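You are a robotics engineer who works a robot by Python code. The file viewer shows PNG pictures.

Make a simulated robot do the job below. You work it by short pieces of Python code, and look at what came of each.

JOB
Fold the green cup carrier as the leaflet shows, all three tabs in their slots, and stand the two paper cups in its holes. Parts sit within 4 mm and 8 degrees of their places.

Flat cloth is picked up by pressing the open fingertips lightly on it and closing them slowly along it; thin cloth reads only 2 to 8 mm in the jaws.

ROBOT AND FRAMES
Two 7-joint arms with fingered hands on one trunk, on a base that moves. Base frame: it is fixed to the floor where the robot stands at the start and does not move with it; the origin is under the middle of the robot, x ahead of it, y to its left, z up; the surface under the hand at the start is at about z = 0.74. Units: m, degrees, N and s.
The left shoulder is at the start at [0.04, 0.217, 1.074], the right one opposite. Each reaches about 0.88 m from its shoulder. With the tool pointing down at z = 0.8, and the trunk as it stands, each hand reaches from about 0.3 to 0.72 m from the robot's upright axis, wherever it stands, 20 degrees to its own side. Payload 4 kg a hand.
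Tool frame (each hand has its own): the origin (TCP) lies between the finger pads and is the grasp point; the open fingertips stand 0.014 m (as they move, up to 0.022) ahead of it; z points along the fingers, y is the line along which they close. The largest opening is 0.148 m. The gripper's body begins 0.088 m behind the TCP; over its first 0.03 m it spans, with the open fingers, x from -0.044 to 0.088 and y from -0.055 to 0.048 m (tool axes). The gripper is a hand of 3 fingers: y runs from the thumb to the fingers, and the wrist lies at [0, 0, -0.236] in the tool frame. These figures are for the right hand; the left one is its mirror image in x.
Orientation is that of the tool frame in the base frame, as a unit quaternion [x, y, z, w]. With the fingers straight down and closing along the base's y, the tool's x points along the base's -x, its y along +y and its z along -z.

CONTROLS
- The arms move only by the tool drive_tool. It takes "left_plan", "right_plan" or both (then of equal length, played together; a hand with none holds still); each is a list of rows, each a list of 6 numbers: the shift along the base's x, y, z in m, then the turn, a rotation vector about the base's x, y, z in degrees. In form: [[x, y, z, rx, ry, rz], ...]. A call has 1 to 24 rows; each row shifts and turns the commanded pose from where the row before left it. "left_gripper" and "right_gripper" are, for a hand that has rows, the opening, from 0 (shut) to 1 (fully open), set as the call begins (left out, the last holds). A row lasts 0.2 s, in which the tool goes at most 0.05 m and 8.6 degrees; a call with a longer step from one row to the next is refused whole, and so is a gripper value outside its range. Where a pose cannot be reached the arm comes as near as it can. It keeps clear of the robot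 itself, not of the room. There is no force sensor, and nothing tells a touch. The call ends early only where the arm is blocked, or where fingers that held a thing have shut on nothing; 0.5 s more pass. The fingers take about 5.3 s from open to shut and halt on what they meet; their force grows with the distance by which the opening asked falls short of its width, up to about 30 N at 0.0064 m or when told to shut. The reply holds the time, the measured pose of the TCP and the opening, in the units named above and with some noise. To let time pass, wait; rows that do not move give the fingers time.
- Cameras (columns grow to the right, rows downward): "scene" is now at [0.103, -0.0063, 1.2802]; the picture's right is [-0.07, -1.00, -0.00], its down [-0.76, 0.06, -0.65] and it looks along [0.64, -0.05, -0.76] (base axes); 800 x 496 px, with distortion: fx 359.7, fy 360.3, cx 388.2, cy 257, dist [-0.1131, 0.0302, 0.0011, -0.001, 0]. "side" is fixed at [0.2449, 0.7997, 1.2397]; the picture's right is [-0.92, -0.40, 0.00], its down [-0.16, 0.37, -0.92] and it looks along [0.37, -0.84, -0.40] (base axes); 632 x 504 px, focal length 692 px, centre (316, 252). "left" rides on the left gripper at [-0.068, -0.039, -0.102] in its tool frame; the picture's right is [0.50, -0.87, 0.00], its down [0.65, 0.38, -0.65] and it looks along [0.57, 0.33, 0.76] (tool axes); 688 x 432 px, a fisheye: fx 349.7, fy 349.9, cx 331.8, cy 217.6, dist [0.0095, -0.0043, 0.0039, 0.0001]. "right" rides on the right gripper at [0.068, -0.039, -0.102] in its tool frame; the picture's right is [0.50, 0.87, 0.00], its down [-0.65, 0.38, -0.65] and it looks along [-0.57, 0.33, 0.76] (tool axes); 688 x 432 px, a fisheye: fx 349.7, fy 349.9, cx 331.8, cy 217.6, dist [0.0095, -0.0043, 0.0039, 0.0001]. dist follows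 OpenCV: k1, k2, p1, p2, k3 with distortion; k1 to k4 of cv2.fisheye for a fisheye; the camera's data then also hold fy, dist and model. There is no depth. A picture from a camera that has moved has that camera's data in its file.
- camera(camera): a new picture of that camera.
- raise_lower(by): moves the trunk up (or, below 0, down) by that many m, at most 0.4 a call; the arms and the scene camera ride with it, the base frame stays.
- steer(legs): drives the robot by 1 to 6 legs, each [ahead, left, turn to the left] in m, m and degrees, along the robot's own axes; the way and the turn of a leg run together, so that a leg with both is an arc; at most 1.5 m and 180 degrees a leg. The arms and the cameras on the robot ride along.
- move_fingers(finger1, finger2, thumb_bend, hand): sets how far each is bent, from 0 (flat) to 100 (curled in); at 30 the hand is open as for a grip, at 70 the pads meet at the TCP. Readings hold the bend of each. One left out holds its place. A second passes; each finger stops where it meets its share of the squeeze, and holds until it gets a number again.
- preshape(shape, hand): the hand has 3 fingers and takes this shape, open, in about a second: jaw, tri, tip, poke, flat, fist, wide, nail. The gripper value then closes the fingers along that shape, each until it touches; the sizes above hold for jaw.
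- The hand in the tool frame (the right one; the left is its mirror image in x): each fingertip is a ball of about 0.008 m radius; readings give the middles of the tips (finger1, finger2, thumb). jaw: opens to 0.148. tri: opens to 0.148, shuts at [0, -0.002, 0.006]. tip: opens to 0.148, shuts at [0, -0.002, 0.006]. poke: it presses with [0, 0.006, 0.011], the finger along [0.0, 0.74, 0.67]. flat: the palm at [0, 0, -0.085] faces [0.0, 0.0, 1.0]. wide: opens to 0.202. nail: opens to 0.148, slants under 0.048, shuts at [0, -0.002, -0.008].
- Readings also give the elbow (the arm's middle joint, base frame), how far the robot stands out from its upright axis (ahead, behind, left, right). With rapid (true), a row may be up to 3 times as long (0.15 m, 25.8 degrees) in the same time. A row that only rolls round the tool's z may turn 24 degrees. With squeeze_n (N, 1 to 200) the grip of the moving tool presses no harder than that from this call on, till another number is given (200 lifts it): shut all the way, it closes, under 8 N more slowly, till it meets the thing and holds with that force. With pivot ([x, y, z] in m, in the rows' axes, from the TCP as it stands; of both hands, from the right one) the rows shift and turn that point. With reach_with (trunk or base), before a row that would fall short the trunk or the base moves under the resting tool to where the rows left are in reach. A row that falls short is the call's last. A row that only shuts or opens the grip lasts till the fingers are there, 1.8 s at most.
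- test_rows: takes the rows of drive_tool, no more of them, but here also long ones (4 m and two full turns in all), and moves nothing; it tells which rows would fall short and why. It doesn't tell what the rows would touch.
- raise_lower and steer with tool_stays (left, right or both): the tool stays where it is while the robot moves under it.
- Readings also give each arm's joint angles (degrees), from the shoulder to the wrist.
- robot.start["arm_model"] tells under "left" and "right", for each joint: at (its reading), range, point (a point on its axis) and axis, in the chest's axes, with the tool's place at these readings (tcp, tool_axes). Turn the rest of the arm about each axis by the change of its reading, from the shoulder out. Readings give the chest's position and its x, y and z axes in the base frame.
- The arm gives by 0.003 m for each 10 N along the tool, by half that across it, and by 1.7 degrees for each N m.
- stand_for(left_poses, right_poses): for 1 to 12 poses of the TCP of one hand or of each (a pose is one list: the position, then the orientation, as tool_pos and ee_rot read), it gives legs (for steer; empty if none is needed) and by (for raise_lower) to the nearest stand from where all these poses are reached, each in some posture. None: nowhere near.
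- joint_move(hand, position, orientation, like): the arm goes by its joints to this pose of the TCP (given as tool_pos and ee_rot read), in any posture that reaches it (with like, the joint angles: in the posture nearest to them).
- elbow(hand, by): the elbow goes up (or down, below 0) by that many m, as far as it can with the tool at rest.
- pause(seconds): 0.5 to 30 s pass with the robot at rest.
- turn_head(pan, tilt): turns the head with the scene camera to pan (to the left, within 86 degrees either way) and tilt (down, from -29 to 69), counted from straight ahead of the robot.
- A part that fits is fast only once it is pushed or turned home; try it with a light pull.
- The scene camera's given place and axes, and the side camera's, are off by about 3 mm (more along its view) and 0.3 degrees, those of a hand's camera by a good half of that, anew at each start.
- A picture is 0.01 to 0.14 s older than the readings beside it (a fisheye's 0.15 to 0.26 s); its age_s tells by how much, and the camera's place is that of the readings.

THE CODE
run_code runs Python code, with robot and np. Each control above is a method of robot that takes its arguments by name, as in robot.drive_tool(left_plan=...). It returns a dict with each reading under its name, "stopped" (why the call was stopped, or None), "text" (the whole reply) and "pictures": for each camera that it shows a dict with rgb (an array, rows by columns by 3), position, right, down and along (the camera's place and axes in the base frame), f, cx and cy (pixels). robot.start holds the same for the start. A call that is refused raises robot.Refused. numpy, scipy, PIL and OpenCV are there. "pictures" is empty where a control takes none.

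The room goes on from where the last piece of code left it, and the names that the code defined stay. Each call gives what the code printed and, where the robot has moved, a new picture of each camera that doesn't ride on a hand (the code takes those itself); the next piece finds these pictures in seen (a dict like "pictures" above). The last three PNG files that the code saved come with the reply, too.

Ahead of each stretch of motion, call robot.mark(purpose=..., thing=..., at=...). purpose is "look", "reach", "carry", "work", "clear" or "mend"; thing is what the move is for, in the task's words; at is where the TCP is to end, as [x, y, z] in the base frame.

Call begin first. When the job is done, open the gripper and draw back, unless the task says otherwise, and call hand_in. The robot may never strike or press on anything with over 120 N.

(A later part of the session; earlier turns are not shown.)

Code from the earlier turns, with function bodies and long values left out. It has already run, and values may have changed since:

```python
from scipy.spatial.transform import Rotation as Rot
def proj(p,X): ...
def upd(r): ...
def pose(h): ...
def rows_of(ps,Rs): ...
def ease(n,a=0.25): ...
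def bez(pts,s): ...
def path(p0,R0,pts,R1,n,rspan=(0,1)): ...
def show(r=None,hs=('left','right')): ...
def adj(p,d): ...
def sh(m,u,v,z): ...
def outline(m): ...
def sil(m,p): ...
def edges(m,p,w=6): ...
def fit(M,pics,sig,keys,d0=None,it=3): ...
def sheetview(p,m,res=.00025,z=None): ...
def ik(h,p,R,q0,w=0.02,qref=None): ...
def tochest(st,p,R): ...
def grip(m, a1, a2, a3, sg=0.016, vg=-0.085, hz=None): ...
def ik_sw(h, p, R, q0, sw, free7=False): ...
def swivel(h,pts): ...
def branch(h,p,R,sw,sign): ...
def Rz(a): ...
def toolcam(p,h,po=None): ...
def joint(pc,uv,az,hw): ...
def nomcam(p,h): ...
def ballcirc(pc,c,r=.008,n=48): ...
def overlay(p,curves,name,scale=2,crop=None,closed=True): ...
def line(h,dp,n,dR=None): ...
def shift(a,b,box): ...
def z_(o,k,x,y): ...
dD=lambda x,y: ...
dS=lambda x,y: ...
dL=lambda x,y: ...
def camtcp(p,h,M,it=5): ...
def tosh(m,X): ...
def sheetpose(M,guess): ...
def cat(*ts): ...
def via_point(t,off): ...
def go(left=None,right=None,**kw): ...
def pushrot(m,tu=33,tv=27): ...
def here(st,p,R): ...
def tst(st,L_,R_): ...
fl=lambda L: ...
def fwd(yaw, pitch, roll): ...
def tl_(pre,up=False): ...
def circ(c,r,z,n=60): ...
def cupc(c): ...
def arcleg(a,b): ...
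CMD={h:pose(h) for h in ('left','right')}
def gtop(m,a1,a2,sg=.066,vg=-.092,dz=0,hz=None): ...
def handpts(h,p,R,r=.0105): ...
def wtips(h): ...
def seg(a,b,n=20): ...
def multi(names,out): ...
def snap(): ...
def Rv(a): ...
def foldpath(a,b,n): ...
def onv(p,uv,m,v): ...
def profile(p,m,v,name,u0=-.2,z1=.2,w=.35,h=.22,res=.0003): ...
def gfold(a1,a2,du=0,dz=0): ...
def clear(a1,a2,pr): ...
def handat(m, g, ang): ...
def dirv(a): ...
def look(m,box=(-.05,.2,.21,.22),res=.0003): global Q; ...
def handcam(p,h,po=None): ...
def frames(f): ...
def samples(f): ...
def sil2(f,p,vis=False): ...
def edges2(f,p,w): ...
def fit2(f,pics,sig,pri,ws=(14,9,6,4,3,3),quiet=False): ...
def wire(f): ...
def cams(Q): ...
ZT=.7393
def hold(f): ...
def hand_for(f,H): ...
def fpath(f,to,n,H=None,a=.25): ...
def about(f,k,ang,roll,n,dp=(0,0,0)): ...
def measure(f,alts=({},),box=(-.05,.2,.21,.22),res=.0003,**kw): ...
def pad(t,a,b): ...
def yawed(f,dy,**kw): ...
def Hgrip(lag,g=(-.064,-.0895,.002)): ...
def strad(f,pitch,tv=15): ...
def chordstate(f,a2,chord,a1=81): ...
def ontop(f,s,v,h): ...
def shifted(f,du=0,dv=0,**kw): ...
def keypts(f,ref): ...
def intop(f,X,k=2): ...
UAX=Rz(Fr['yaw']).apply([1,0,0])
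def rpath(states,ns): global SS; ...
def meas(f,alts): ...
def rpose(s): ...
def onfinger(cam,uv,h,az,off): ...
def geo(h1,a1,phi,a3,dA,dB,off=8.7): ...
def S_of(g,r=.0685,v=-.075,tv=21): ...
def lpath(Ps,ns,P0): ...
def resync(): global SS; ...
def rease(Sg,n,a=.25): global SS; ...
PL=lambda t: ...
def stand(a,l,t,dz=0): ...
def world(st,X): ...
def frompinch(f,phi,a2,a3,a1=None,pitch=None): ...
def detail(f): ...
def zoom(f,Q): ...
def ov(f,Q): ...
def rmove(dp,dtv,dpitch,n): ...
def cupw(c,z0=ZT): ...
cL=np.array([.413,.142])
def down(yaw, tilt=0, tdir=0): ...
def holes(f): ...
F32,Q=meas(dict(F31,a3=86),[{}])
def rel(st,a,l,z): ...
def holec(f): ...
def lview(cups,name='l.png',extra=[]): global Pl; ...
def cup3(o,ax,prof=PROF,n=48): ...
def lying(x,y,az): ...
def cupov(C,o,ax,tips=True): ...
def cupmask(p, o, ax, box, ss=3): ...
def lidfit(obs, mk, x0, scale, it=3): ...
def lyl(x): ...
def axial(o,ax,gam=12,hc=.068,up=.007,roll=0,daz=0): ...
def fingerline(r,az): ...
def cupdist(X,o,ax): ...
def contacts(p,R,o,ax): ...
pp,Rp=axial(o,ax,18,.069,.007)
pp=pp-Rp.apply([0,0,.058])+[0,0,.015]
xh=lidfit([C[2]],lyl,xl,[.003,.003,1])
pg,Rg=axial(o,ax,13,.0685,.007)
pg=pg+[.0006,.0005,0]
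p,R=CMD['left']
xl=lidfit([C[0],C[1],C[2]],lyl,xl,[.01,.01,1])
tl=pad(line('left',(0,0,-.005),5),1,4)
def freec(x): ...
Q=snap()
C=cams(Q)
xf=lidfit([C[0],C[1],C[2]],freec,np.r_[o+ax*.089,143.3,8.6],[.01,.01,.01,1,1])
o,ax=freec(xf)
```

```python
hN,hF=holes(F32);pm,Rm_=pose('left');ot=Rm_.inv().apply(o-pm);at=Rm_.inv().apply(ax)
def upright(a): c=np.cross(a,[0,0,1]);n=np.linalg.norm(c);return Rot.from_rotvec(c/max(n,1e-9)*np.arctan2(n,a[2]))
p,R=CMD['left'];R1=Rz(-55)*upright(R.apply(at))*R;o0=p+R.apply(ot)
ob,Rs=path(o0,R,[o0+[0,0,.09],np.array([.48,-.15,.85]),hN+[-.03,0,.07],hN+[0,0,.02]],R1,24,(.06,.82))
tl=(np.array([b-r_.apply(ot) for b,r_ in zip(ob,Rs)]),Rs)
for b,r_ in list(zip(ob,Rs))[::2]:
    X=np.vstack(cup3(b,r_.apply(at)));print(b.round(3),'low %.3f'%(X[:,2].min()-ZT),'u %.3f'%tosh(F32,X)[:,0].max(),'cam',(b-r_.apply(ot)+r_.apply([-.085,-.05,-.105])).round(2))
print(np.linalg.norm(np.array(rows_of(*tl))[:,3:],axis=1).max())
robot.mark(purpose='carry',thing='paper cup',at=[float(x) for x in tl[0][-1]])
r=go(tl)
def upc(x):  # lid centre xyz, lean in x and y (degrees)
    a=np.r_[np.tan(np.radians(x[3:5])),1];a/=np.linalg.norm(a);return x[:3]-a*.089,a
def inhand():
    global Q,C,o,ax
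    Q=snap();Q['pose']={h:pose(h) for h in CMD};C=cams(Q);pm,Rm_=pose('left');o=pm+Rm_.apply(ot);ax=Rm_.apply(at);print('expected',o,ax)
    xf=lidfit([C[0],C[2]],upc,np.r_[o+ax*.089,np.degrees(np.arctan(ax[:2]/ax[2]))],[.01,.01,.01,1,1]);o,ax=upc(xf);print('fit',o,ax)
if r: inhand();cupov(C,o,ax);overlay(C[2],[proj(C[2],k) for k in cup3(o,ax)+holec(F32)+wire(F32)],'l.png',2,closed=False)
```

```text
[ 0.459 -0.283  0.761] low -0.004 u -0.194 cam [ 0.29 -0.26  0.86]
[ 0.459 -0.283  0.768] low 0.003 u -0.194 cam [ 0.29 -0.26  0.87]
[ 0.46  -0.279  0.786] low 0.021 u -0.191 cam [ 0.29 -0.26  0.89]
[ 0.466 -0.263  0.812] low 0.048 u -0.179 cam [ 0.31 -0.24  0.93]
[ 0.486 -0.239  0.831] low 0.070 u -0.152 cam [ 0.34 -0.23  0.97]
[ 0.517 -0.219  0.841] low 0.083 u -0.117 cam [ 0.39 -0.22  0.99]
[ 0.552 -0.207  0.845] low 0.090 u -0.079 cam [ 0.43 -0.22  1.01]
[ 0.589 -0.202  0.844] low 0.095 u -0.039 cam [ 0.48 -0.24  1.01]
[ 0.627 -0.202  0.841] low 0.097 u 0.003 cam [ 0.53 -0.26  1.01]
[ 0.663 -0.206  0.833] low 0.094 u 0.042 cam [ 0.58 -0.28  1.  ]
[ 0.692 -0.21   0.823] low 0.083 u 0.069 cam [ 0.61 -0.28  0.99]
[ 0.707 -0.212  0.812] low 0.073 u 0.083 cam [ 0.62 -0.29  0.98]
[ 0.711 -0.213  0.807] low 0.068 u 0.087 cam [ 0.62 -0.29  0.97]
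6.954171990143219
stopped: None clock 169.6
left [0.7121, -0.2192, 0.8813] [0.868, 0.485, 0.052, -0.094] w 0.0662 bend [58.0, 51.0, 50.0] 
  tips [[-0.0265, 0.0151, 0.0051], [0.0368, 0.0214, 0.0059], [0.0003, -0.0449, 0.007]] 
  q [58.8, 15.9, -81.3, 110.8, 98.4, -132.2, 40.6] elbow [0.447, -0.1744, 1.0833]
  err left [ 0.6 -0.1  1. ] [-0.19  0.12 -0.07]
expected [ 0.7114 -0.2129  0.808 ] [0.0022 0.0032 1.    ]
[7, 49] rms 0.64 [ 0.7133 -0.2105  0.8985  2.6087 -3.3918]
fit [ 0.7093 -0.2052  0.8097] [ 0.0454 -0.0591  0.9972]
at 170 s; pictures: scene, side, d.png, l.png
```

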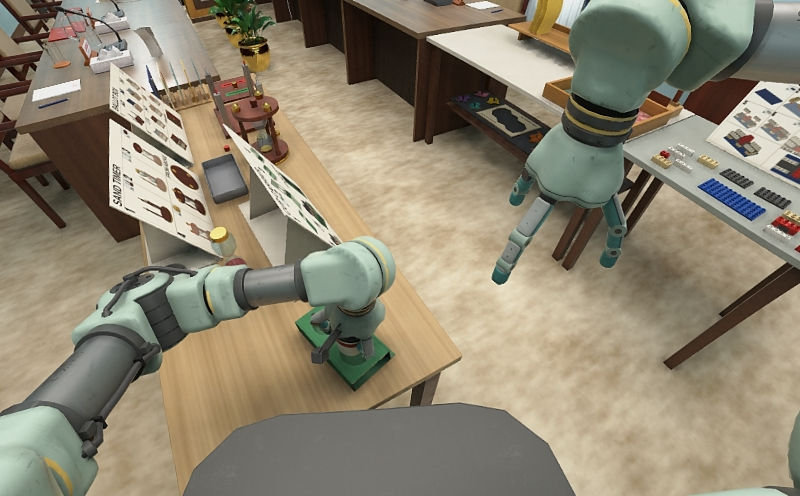

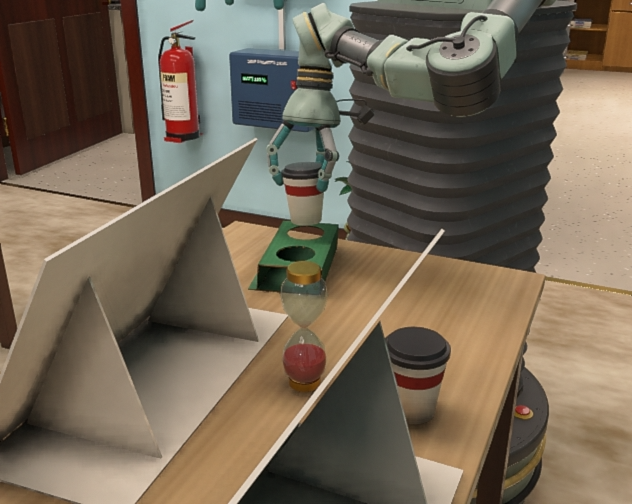

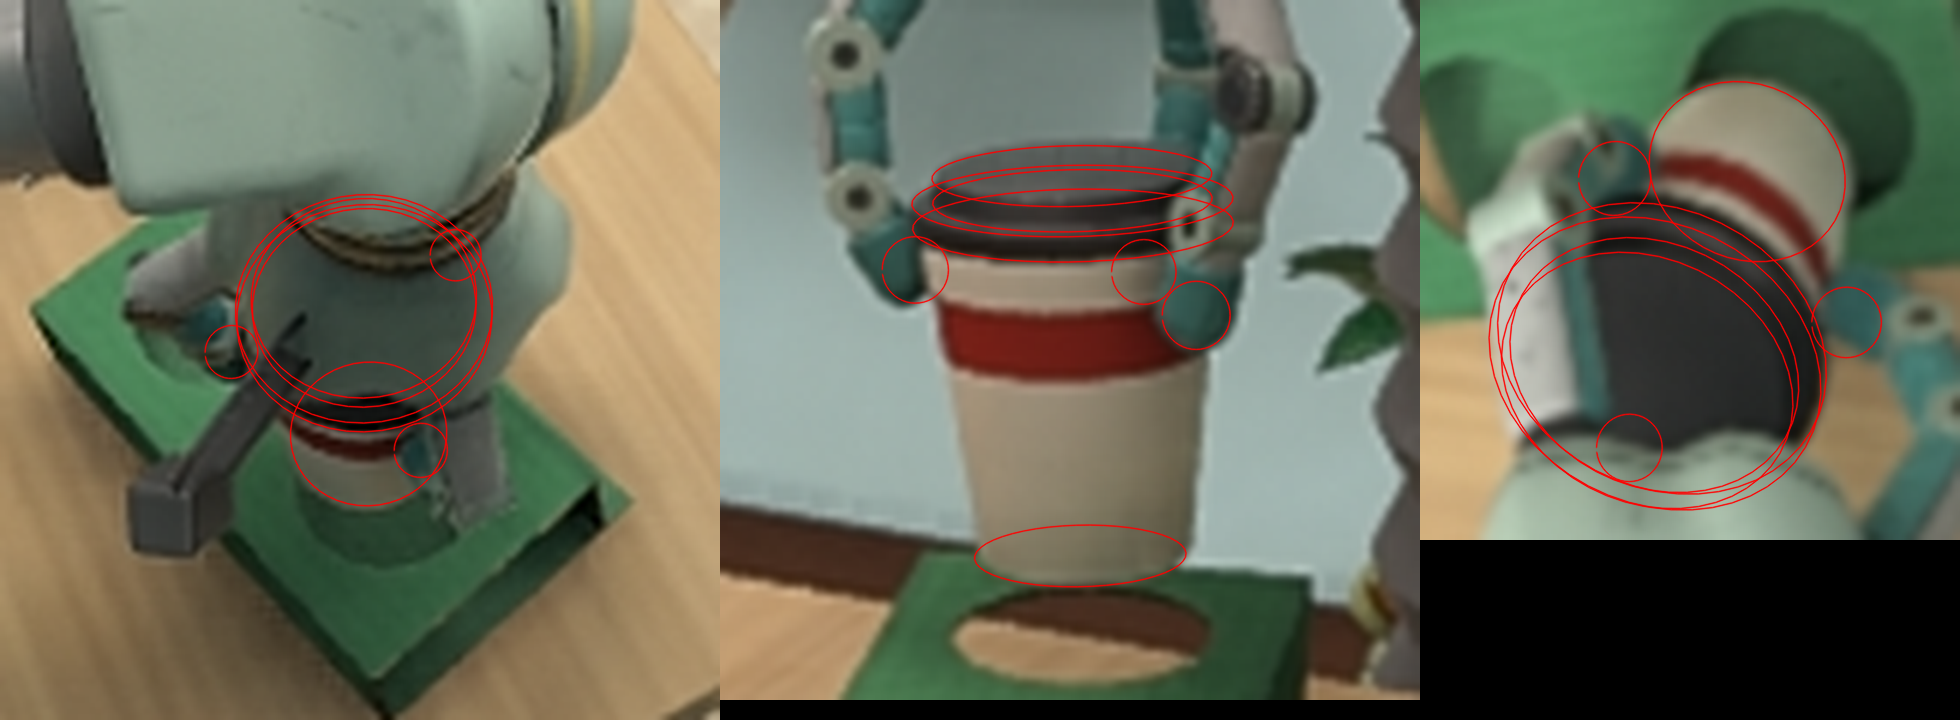

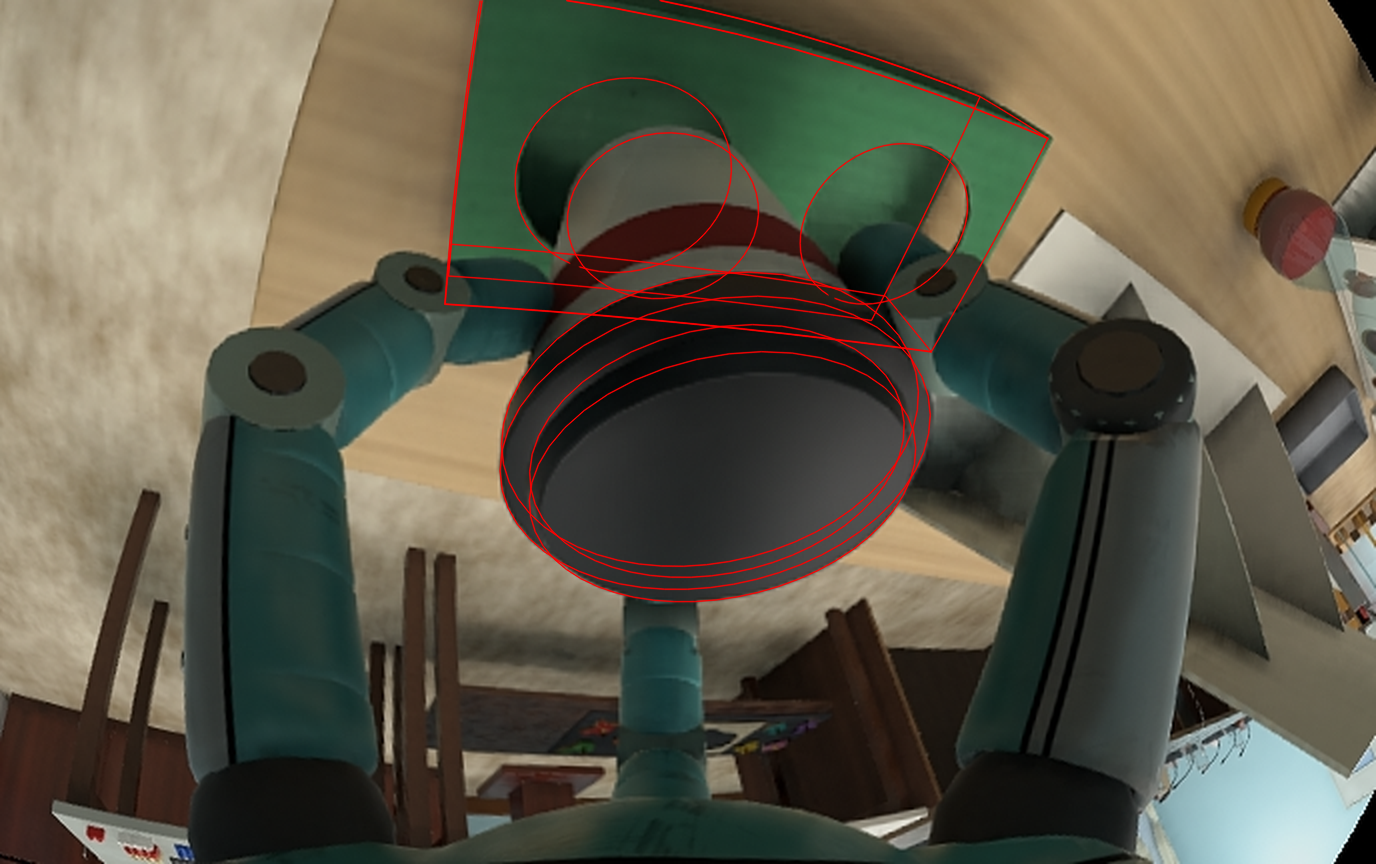

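```python
lid=o+ax*.089;o=np.array([.708,-.2065,o[2]]);ax=(lid-o)/np.linalg.norm(lid-o)
pm,Rm_=pose('left');ot=Rm_.inv().apply(o-pm);at=Rm_.inv().apply(ax)
def cupmove(goal,n,via=None,rot=True):
    # move so that the cup's foot (as measured) goes to goal, upright
    p,R=CMD['left'];o0=p+R.apply(ot);d=o0-o
    ob,Rs=path(o0,R,[np.array(v)+d for v in (via or [])]+[goal+d],(upright(ax) if rot else Rot.identity())*R,n)
    return np.array([b-r_.apply(ot) for b,r_ in zip(ob,Rs)]),Rs
gN=hN+UAX*.0008
tl=cupmove(gN+[0,0,.005],5,[gN+[0,0,.016]])
robot.mark(purpose='carry',thing='paper cup',at=[float(x) for x in tl[0][-1]-[0,0,.05]])
r=go(tl)
inhand();cupov(C,o,ax);overlay(C[2],[proj(C[2],k) for k in cup3(o,ax)+holec(F32)+wire(F32)],'l.png',2,closed=False);print(gN)
```

```text
stopped: None clock 170.9
left [0.7123, -0.2219, 0.863] [0.867, 0.489, 0.068, -0.063] w 0.0662 bend [58.0, 51.0, 50.0] 
  tips [[-0.0265, 0.0151, 0.0051], [0.0368, 0.0214, 0.0059], [0.0003, -0.0449, 0.007]] 
  q [53.1, 17.5, -76.9, 110.9, 92.0, -128.5, 34.2] elbow [0.4289, -0.1907, 1.0556]
  err left [ 1.3 -0.1 -0.1] [0.19 0.17 0.02]
expected [ 0.7124 -0.212   0.7909] [ 0.0009 -0.0064  1.    ]
[8, 53] rms 0.43 [ 0.7119 -0.2128  0.8804 -0.0423 -1.0257]
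fit [ 0.712  -0.2112  0.7914] [-0.0007 -0.0179  0.9998]
[ 0.7118 -0.2124  0.787 ]
at 171 s; pictures: scene, side, d.png, l.png
```

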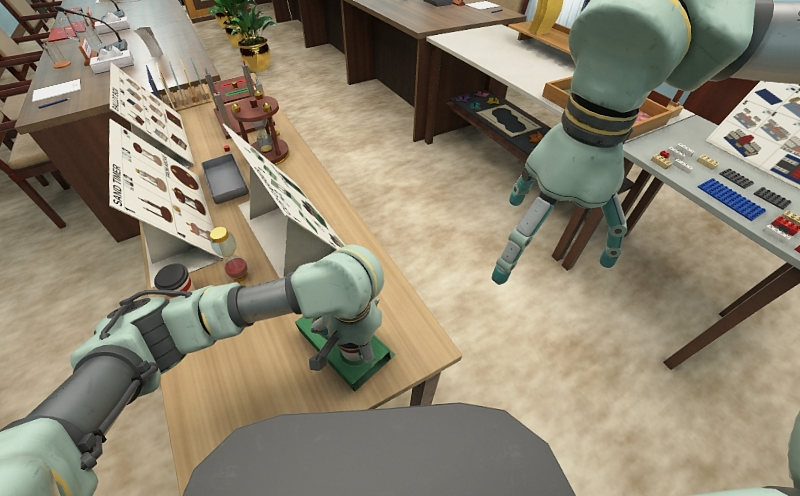

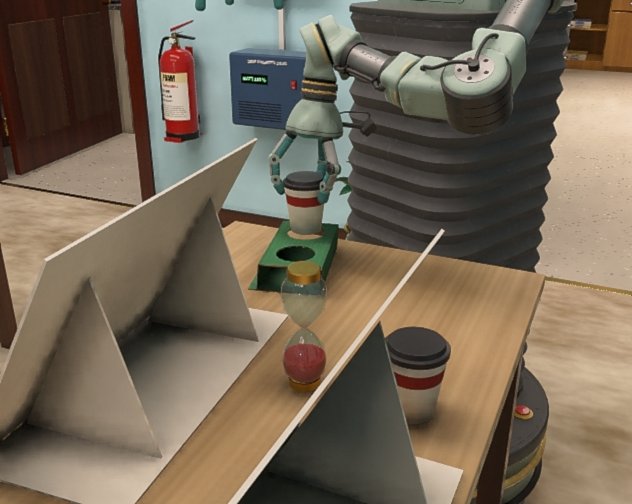

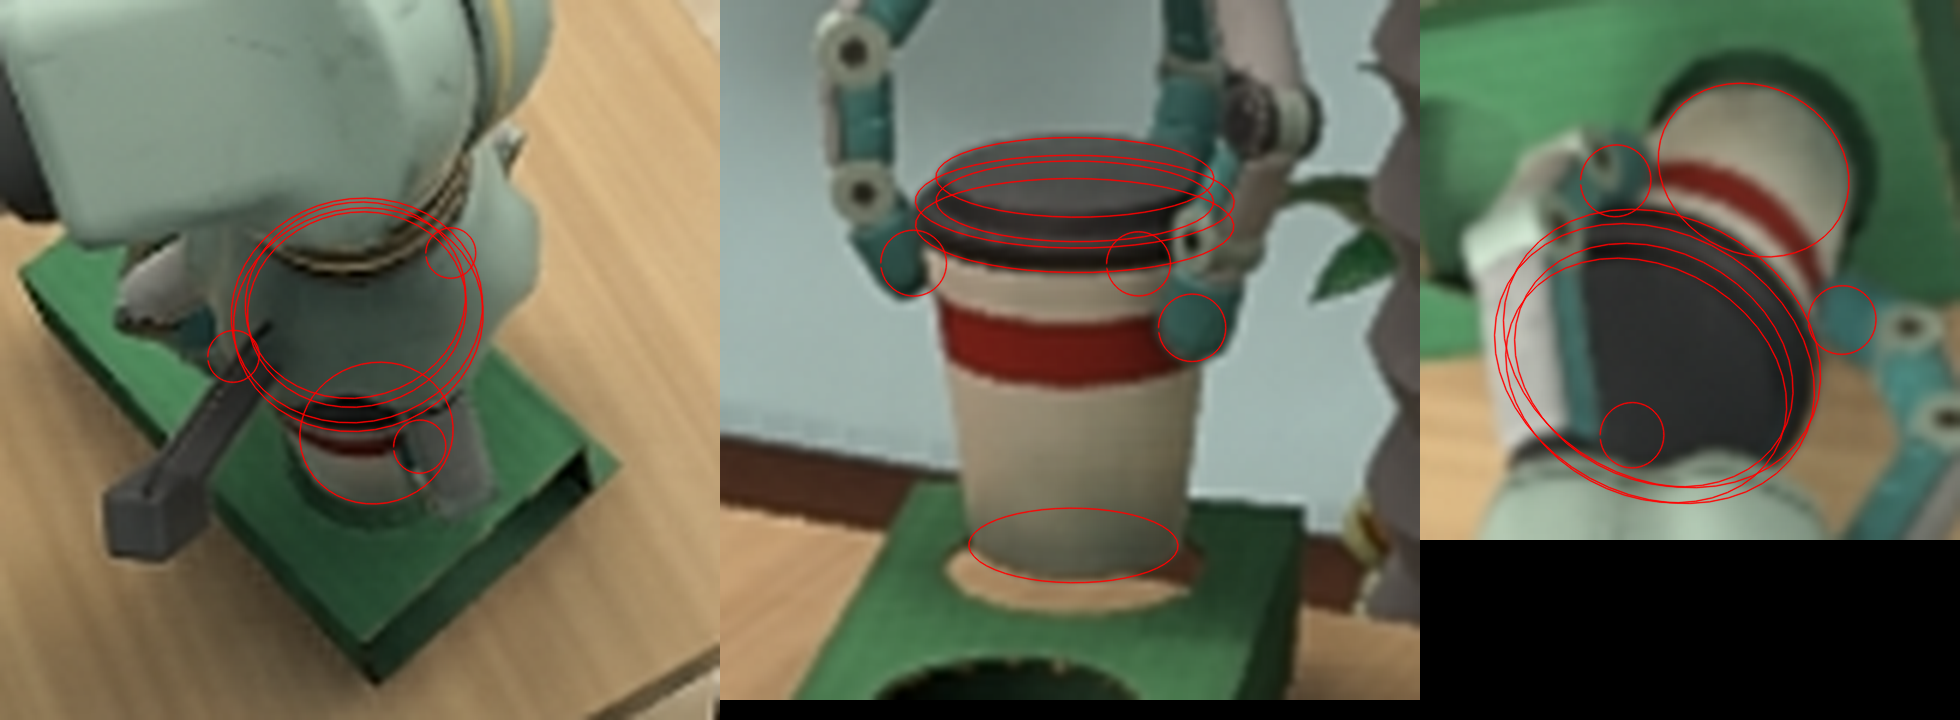

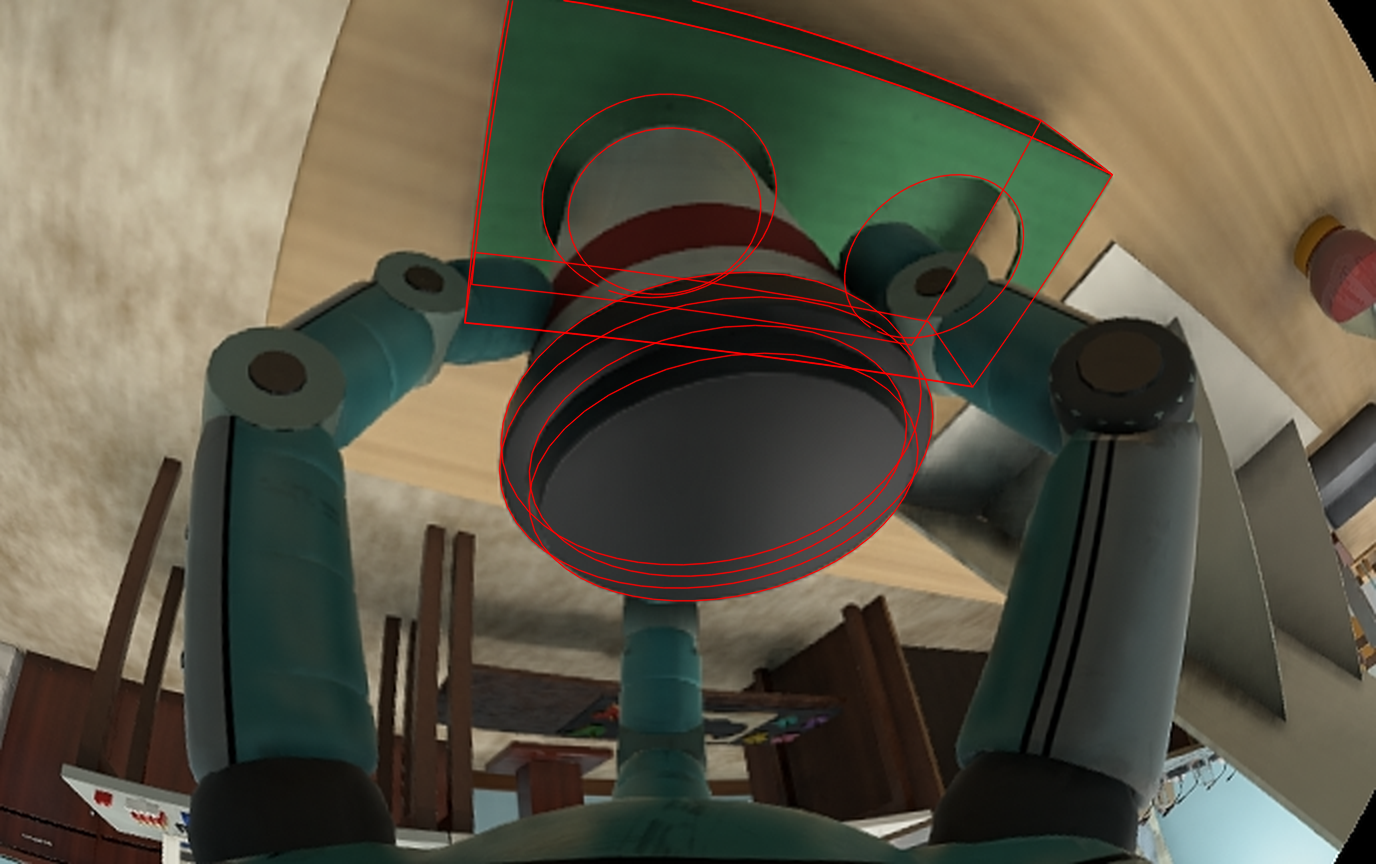

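```python
pm,Rm_=pose('left');ot=Rm_.inv().apply(o-pm);at=Rm_.inv().apply(ax)
tl=cupmove(np.r_[gN[:2],.7415],9)
robot.mark(purpose='carry',thing='paper cup',at=[float(x) for x in tl[0][-1]])
r=go(tl)
inhand();cupov(C,o,ax);overlay(C[2],[proj(C[2],k) for k in cup3(o,ax)+holec(F32)+wire(F32)],'l.png',2,closed=False);print(gN,wtips('left')[:,2]-ZT)
```

```text
stopped: None clock 173.1
left [0.7118, -0.2229, 0.8146] [0.868, 0.49, 0.062, -0.055] w 0.0657 bend [57.0, 51.0, 50.0] 
  tips [[-0.027, 0.0168, 0.0058], [0.0366, 0.0234, 0.0059], [0.0003, -0.0449, 0.007]] 
  q [47.0, 17.1, -75.9, 105.2, 81.8, -121.3, 24.6] elbow [0.4231, -0.2102, 1.0269]
  err left [ 1.  -1.3  1.2] [0.07 0.28 0.04]
expected [ 0.7113 -0.2136  0.7428] [0.0019 0.0021 1.    ]
[0, 40] rms 0.31 [ 0.712  -0.2141  0.8312 -0.0742 -0.5723]
fit [ 0.7121 -0.2132  0.7422] [-0.0013 -0.01    0.9999]
[ 0.7118 -0.2124  0.787 ] [0.0646 0.0746 0.07  ]
at 173 s; pictures: scene, side, d.png, l.png
```

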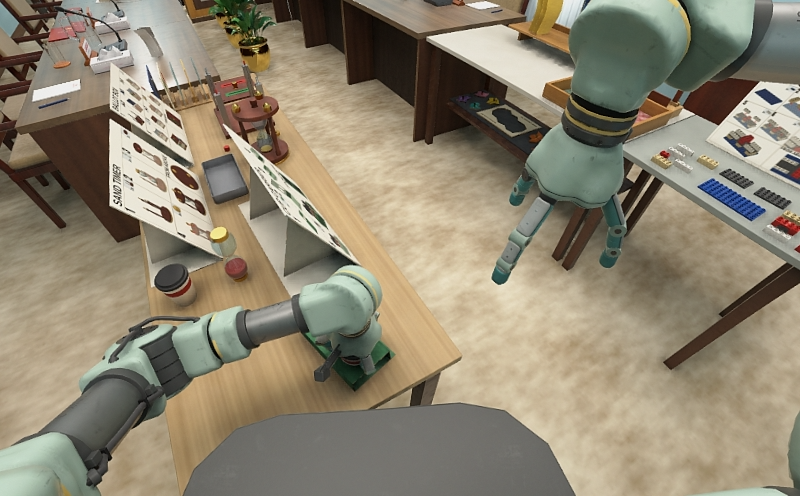

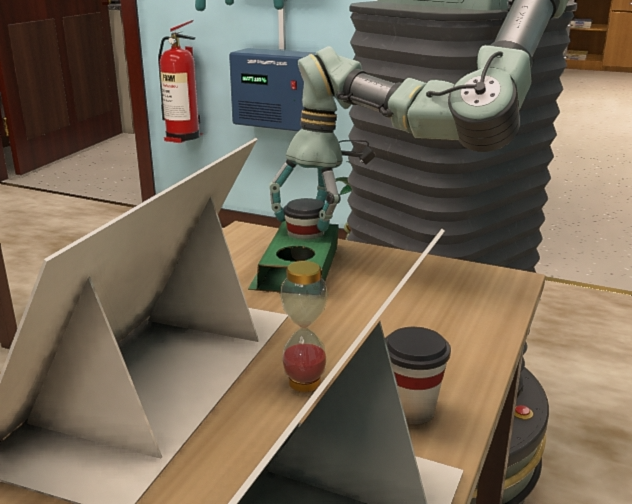

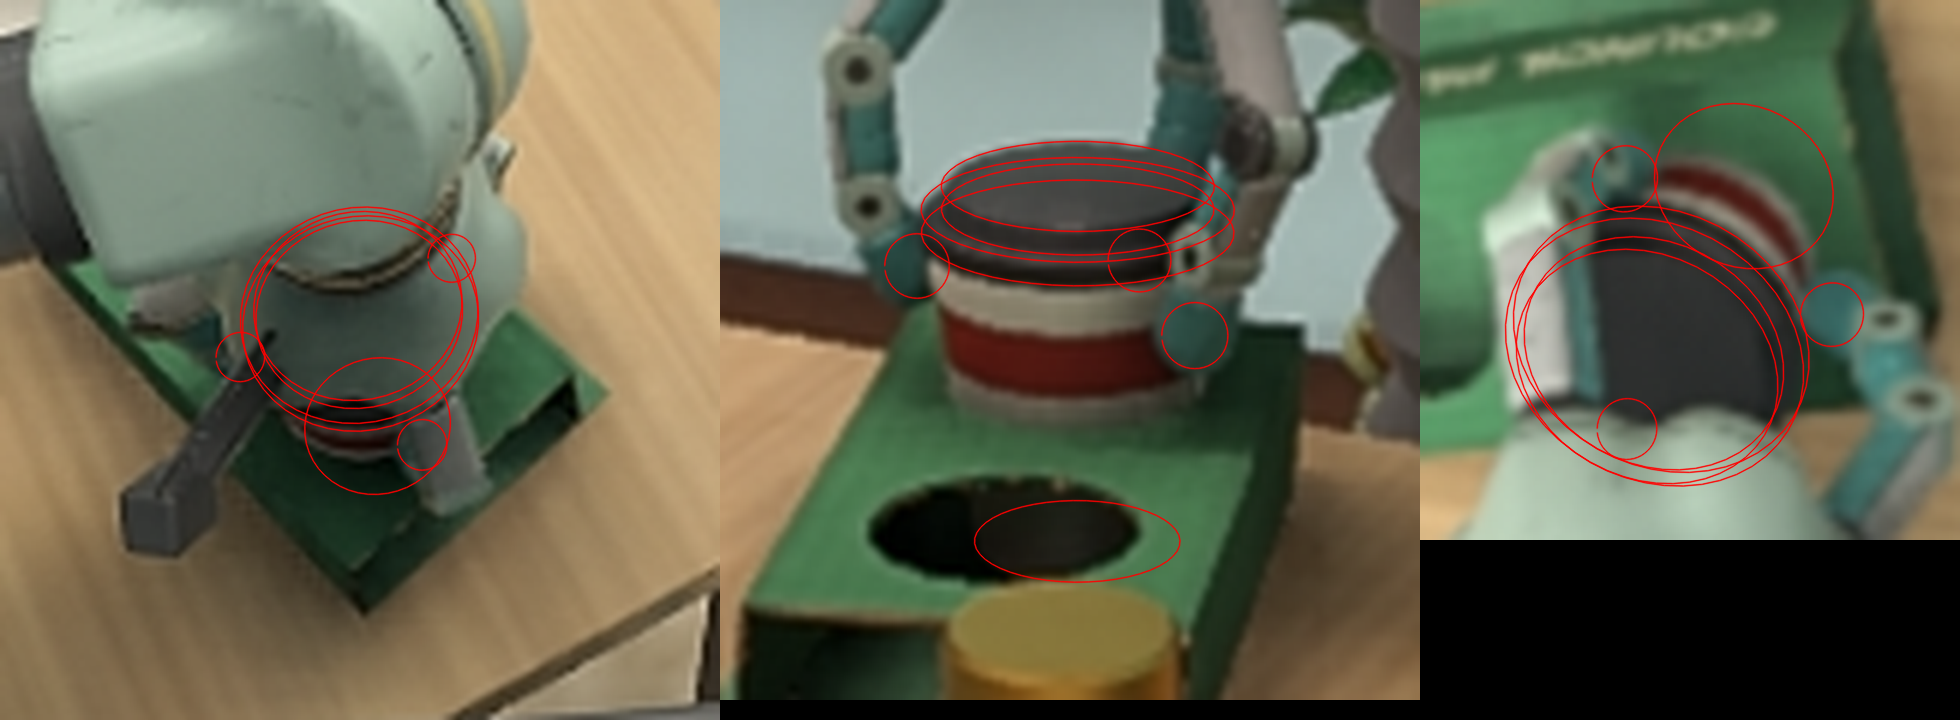

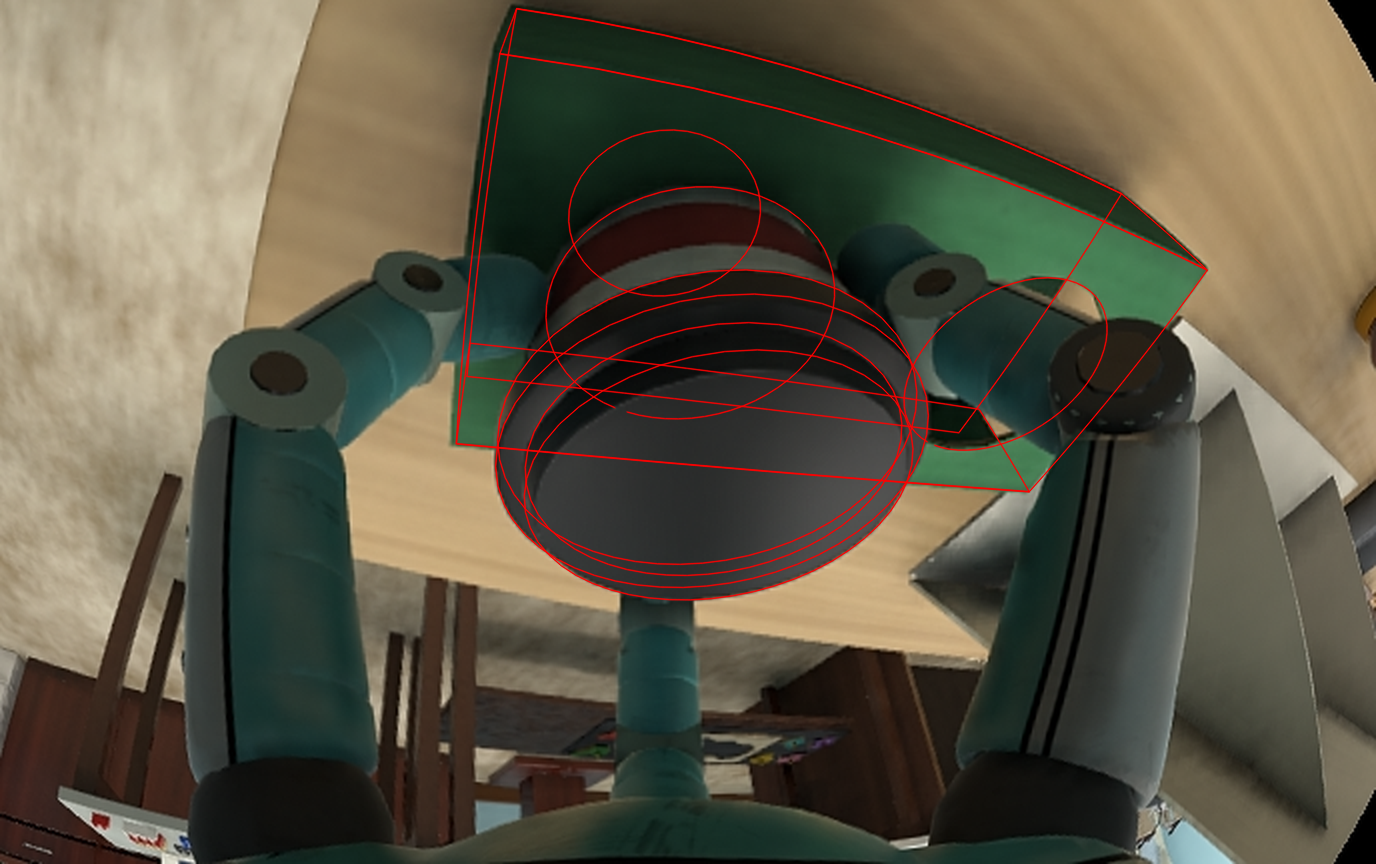

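```python
p,R=CMD['left'];RL_=down(150,5,265);pL=np.r_[cL+[0,-.012],.895+.19]
t1=path(p,R,[p+[0,.004,.13],p+[0,.004,.16],np.array([.48,-.17,1.07]),pL],RL_,20,(.15,1))
tl=pad(t1,4,0)
print([round(float(cupdist(np.vstack([a+b.apply(fingerline(.071,k)) for k in (150,30,270)]),o,ax)[0].min()),3) for a,b in zip(*t1)][:10])
robot.mark(purpose='clear',thing='paper cup',at=[float(x) for x in pL])
r=go(tl,left_gripper=.85)
```

```text
[0.021, 0.021, 0.02, 0.027, 0.04, 0.064, 0.095, 0.123, 0.15, 0.177]
stopped: None clock 180.3
left [0.4136, 0.129, 1.0873] [0.865, 0.499, 0.024, -0.037] w 0.1245 bend [36.0, 36.0, 37.0] 
  tips [[-0.0608, 0.0353, 0.0065], [0.0607, 0.0363, 0.0063], [0.0008, -0.071, 0.0059]] 
  q [76.9, 41.5, -43.2, 58.2, 113.0, -143.4, -33.2] elbow [0.2964, -0.1302, 1.2189]
  err left [ 0.6 -1.   2.3] [ 0.07  0.18 -0.03]
at 180 s; pictures: scene, side
```

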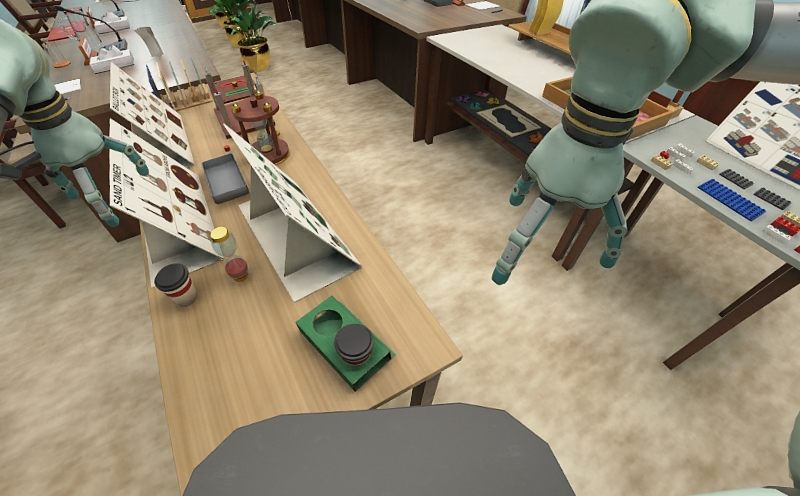

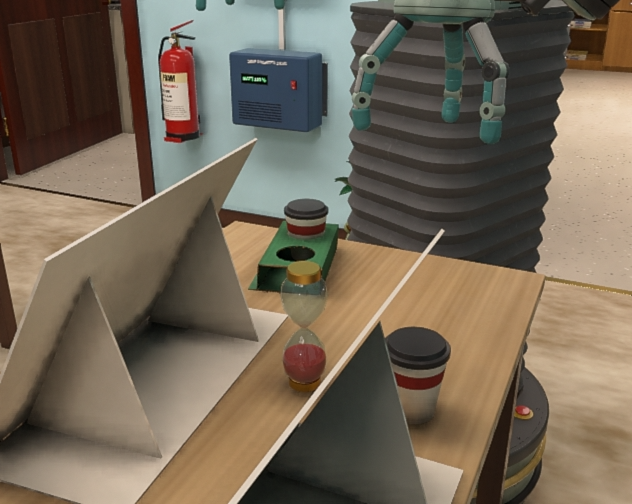

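```python
robot.mark(purpose='reach',thing='paper cup',at=[.413,.13,.897])
r=robot.raise_lower(by=-.19);show(r)
for h in CMD: CMD[h]=pose(h)
Q=snap();Q['pose']={h:pose(h) for h in CMD};C=cams(Q)
stand_=lambda x:(np.r_[x[:2],ZT],np.array([0,0,1.]))
x2=lidfit([C[2]],stand_,cL,[.01,.01]);x1=lidfit([C[1],C[2]],stand_,cL,[.01,.01]);o,ax=stand_(x2);cupov(C,o,ax)
```

```text
stopped: None clock 183.3
left [0.4132, 0.1278, 0.8966] [0.865, 0.499, 0.024, -0.037] w 0.1245 bend [36.0, 36.0, 37.0] 
  tips [[-0.0608, 0.0353, 0.0065], [0.0607, 0.0363, 0.0063], [0.0008, -0.071, 0.0059]] 
  q [76.9, 41.4, -43.1, 57.9, 112.9, -143.4, -33.4] elbow [0.2982, -0.1277, 1.0313]
right [0.9172, -0.3672, 0.961] [0.984, -0.178, 0.001, -0.001] w 0.1432 bend [31.0, 31.0, 31.0] 
  tips [[0.0694, 0.0406, 0.0056], [-0.069, 0.0398, 0.0061], [-0.0001, -0.0805, 0.0061]] 
  q [117.0, 49.7, -98.6, 124.9, -104.6, 109.7, 33.2] elbow [1.1007, -0.58, 1.1878]
[64] rms 0.45 [0.413 0.138]
[63, 66] rms 1.36 [0.413  0.1384]
at 183 s; pictures: scene, side, d.png, l.png
```

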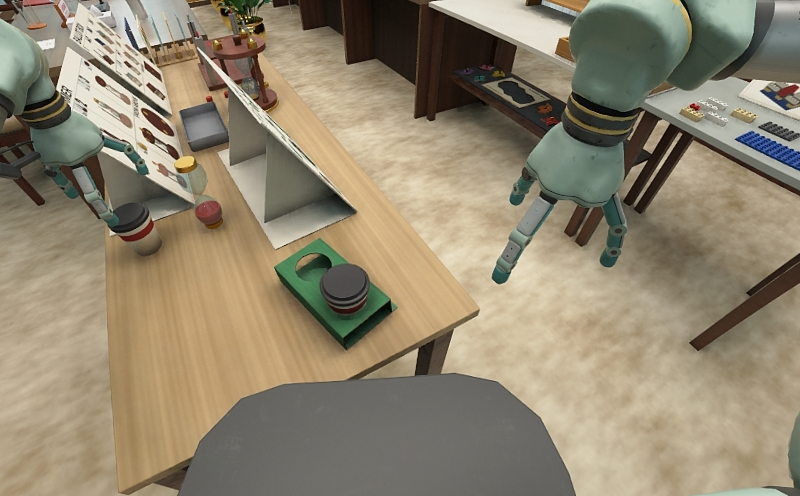

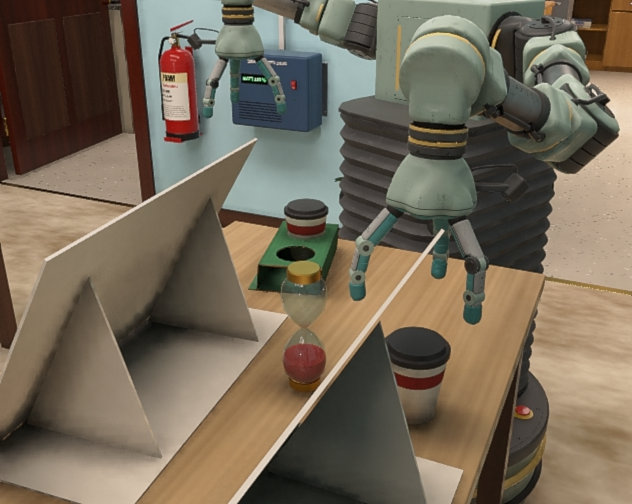

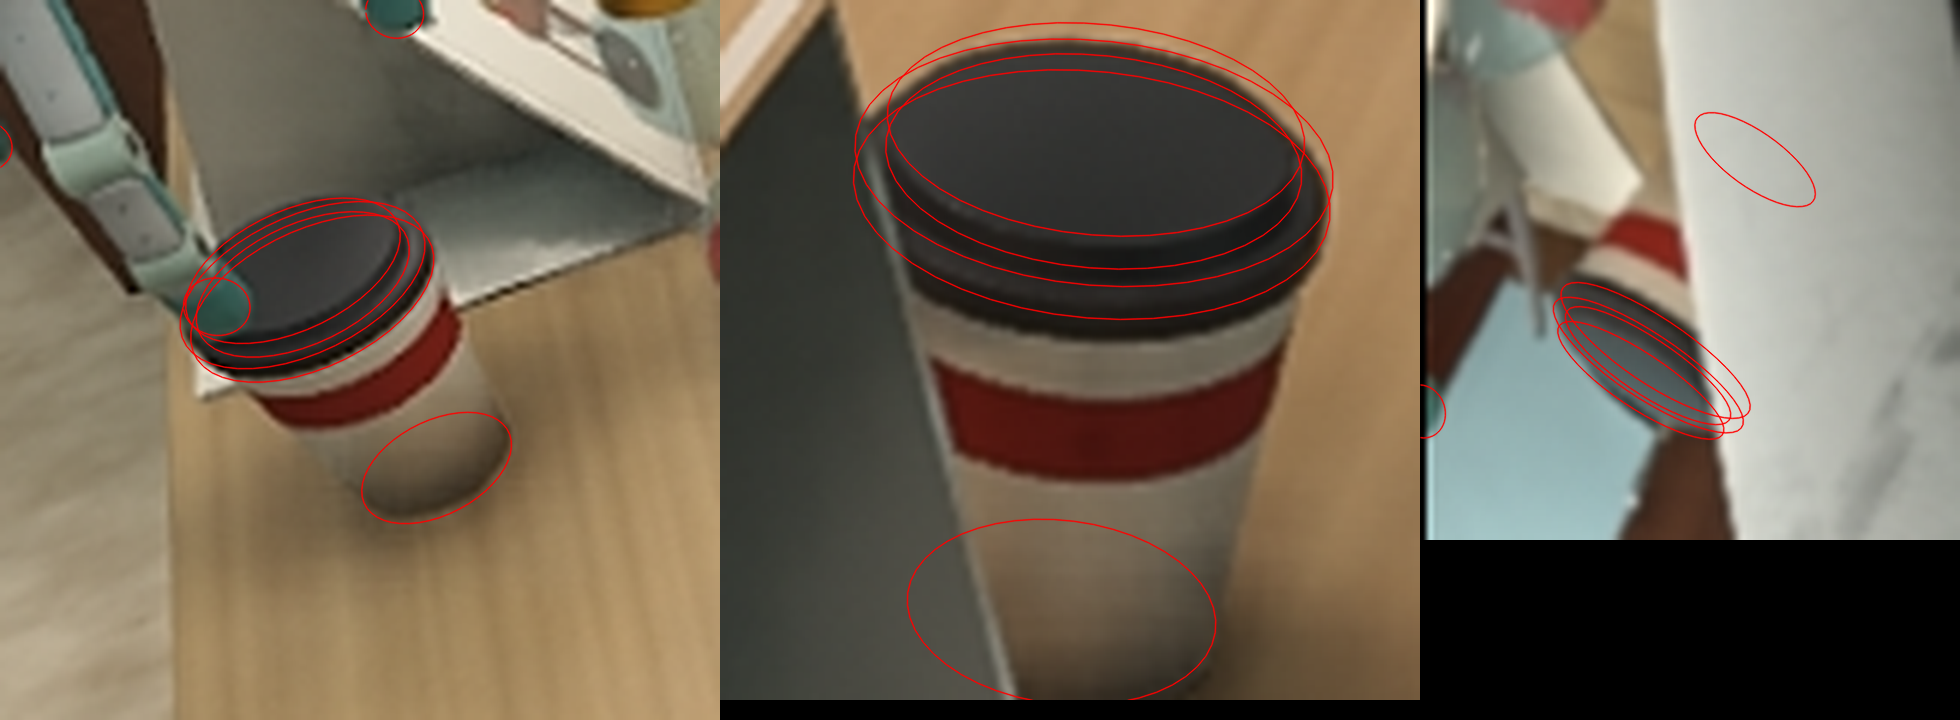

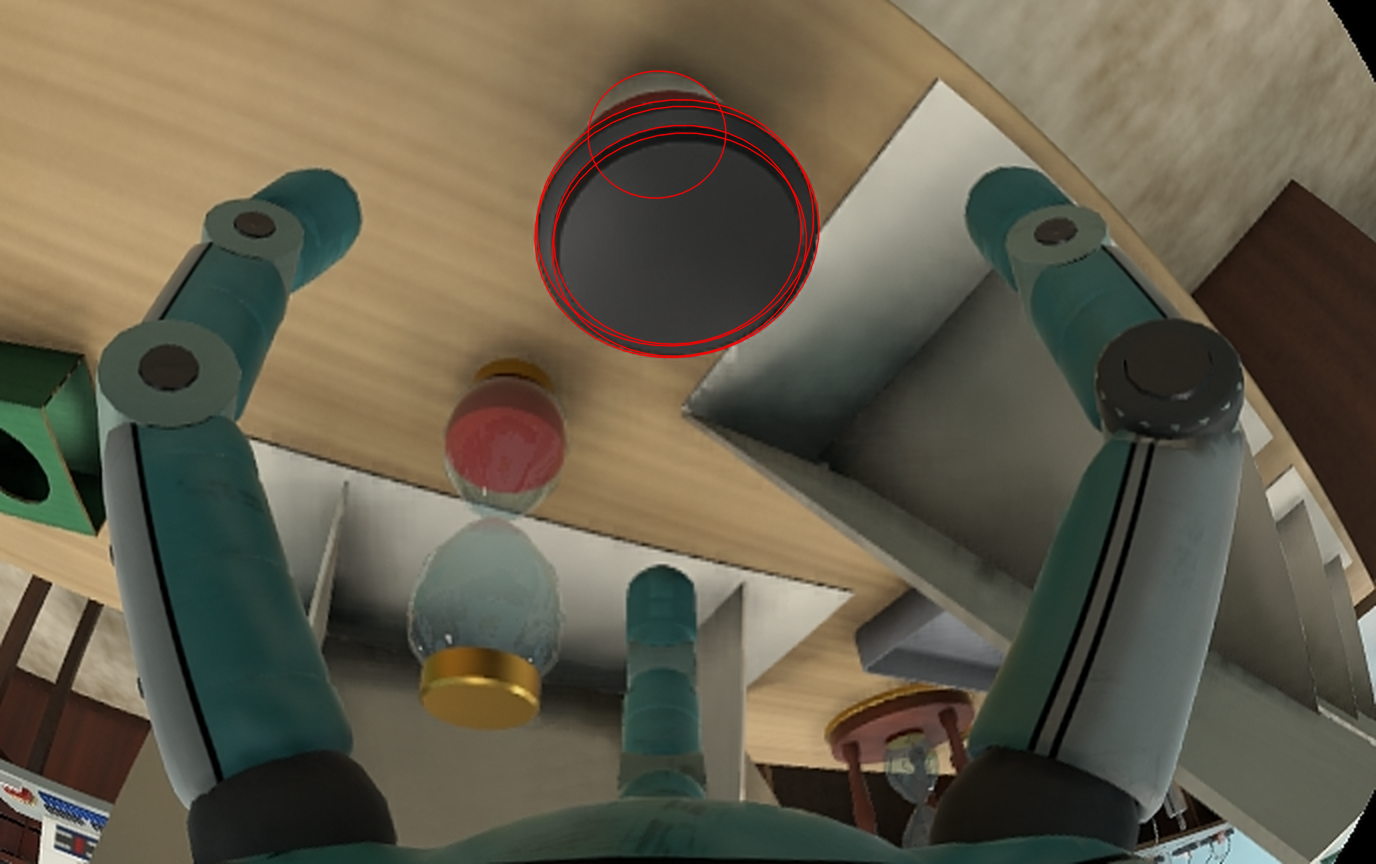

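```python
p,R=CMD['left'];pg=np.r_[x2,ZT+.070]-R.apply([0,0,.006])
tl=path(p,R,[pg+[0,0,.045],pg],R,11)
robot.mark(purpose='reach',thing='paper cup',at=[float(x) for x in pg])
r=go(tl)
Q=snap();Q['pose']={h:pose(h) for h in CMD};C=cams(Q)
x3=lidfit([C[2]],stand_,x2,[.01,.01]);o,ax=stand_(x3);cupov(C,o,ax);contacts(*pose('left'),o,ax)
```

```text
stopped: None clock 185.9
left [0.4139, 0.1386, 0.8155] [0.865, 0.499, 0.024, -0.037] w 0.1245 bend [36.0, 36.0, 37.0] 
  tips [[-0.0608, 0.0353, 0.0065], [0.0607, 0.0363, 0.0063], [0.0008, -0.071, 0.0059]] 
  q [68.4, 39.1, -39.1, 54.3, 97.6, -128.8, -46.7] elbow [0.3059, -0.1356, 0.9861]
  err left [0.9 1.1 0.2] [0. 0. 0.]
[47] rms 0.51 [0.4126 0.1385]
  az 150 r 0.0423 tip h 0.0665 seg 0 tip gap -0.0001 z 0.0665
  az 30 r 0.0408 tip h 0.0722 seg 0 tip gap -0.0001 z 0.0722
  az 270 r 0.0429 tip h 0.0719 seg 0 tip gap -0.0002 z 0.0719
at 186 s; pictures: scene, side, d.png, l.png
```

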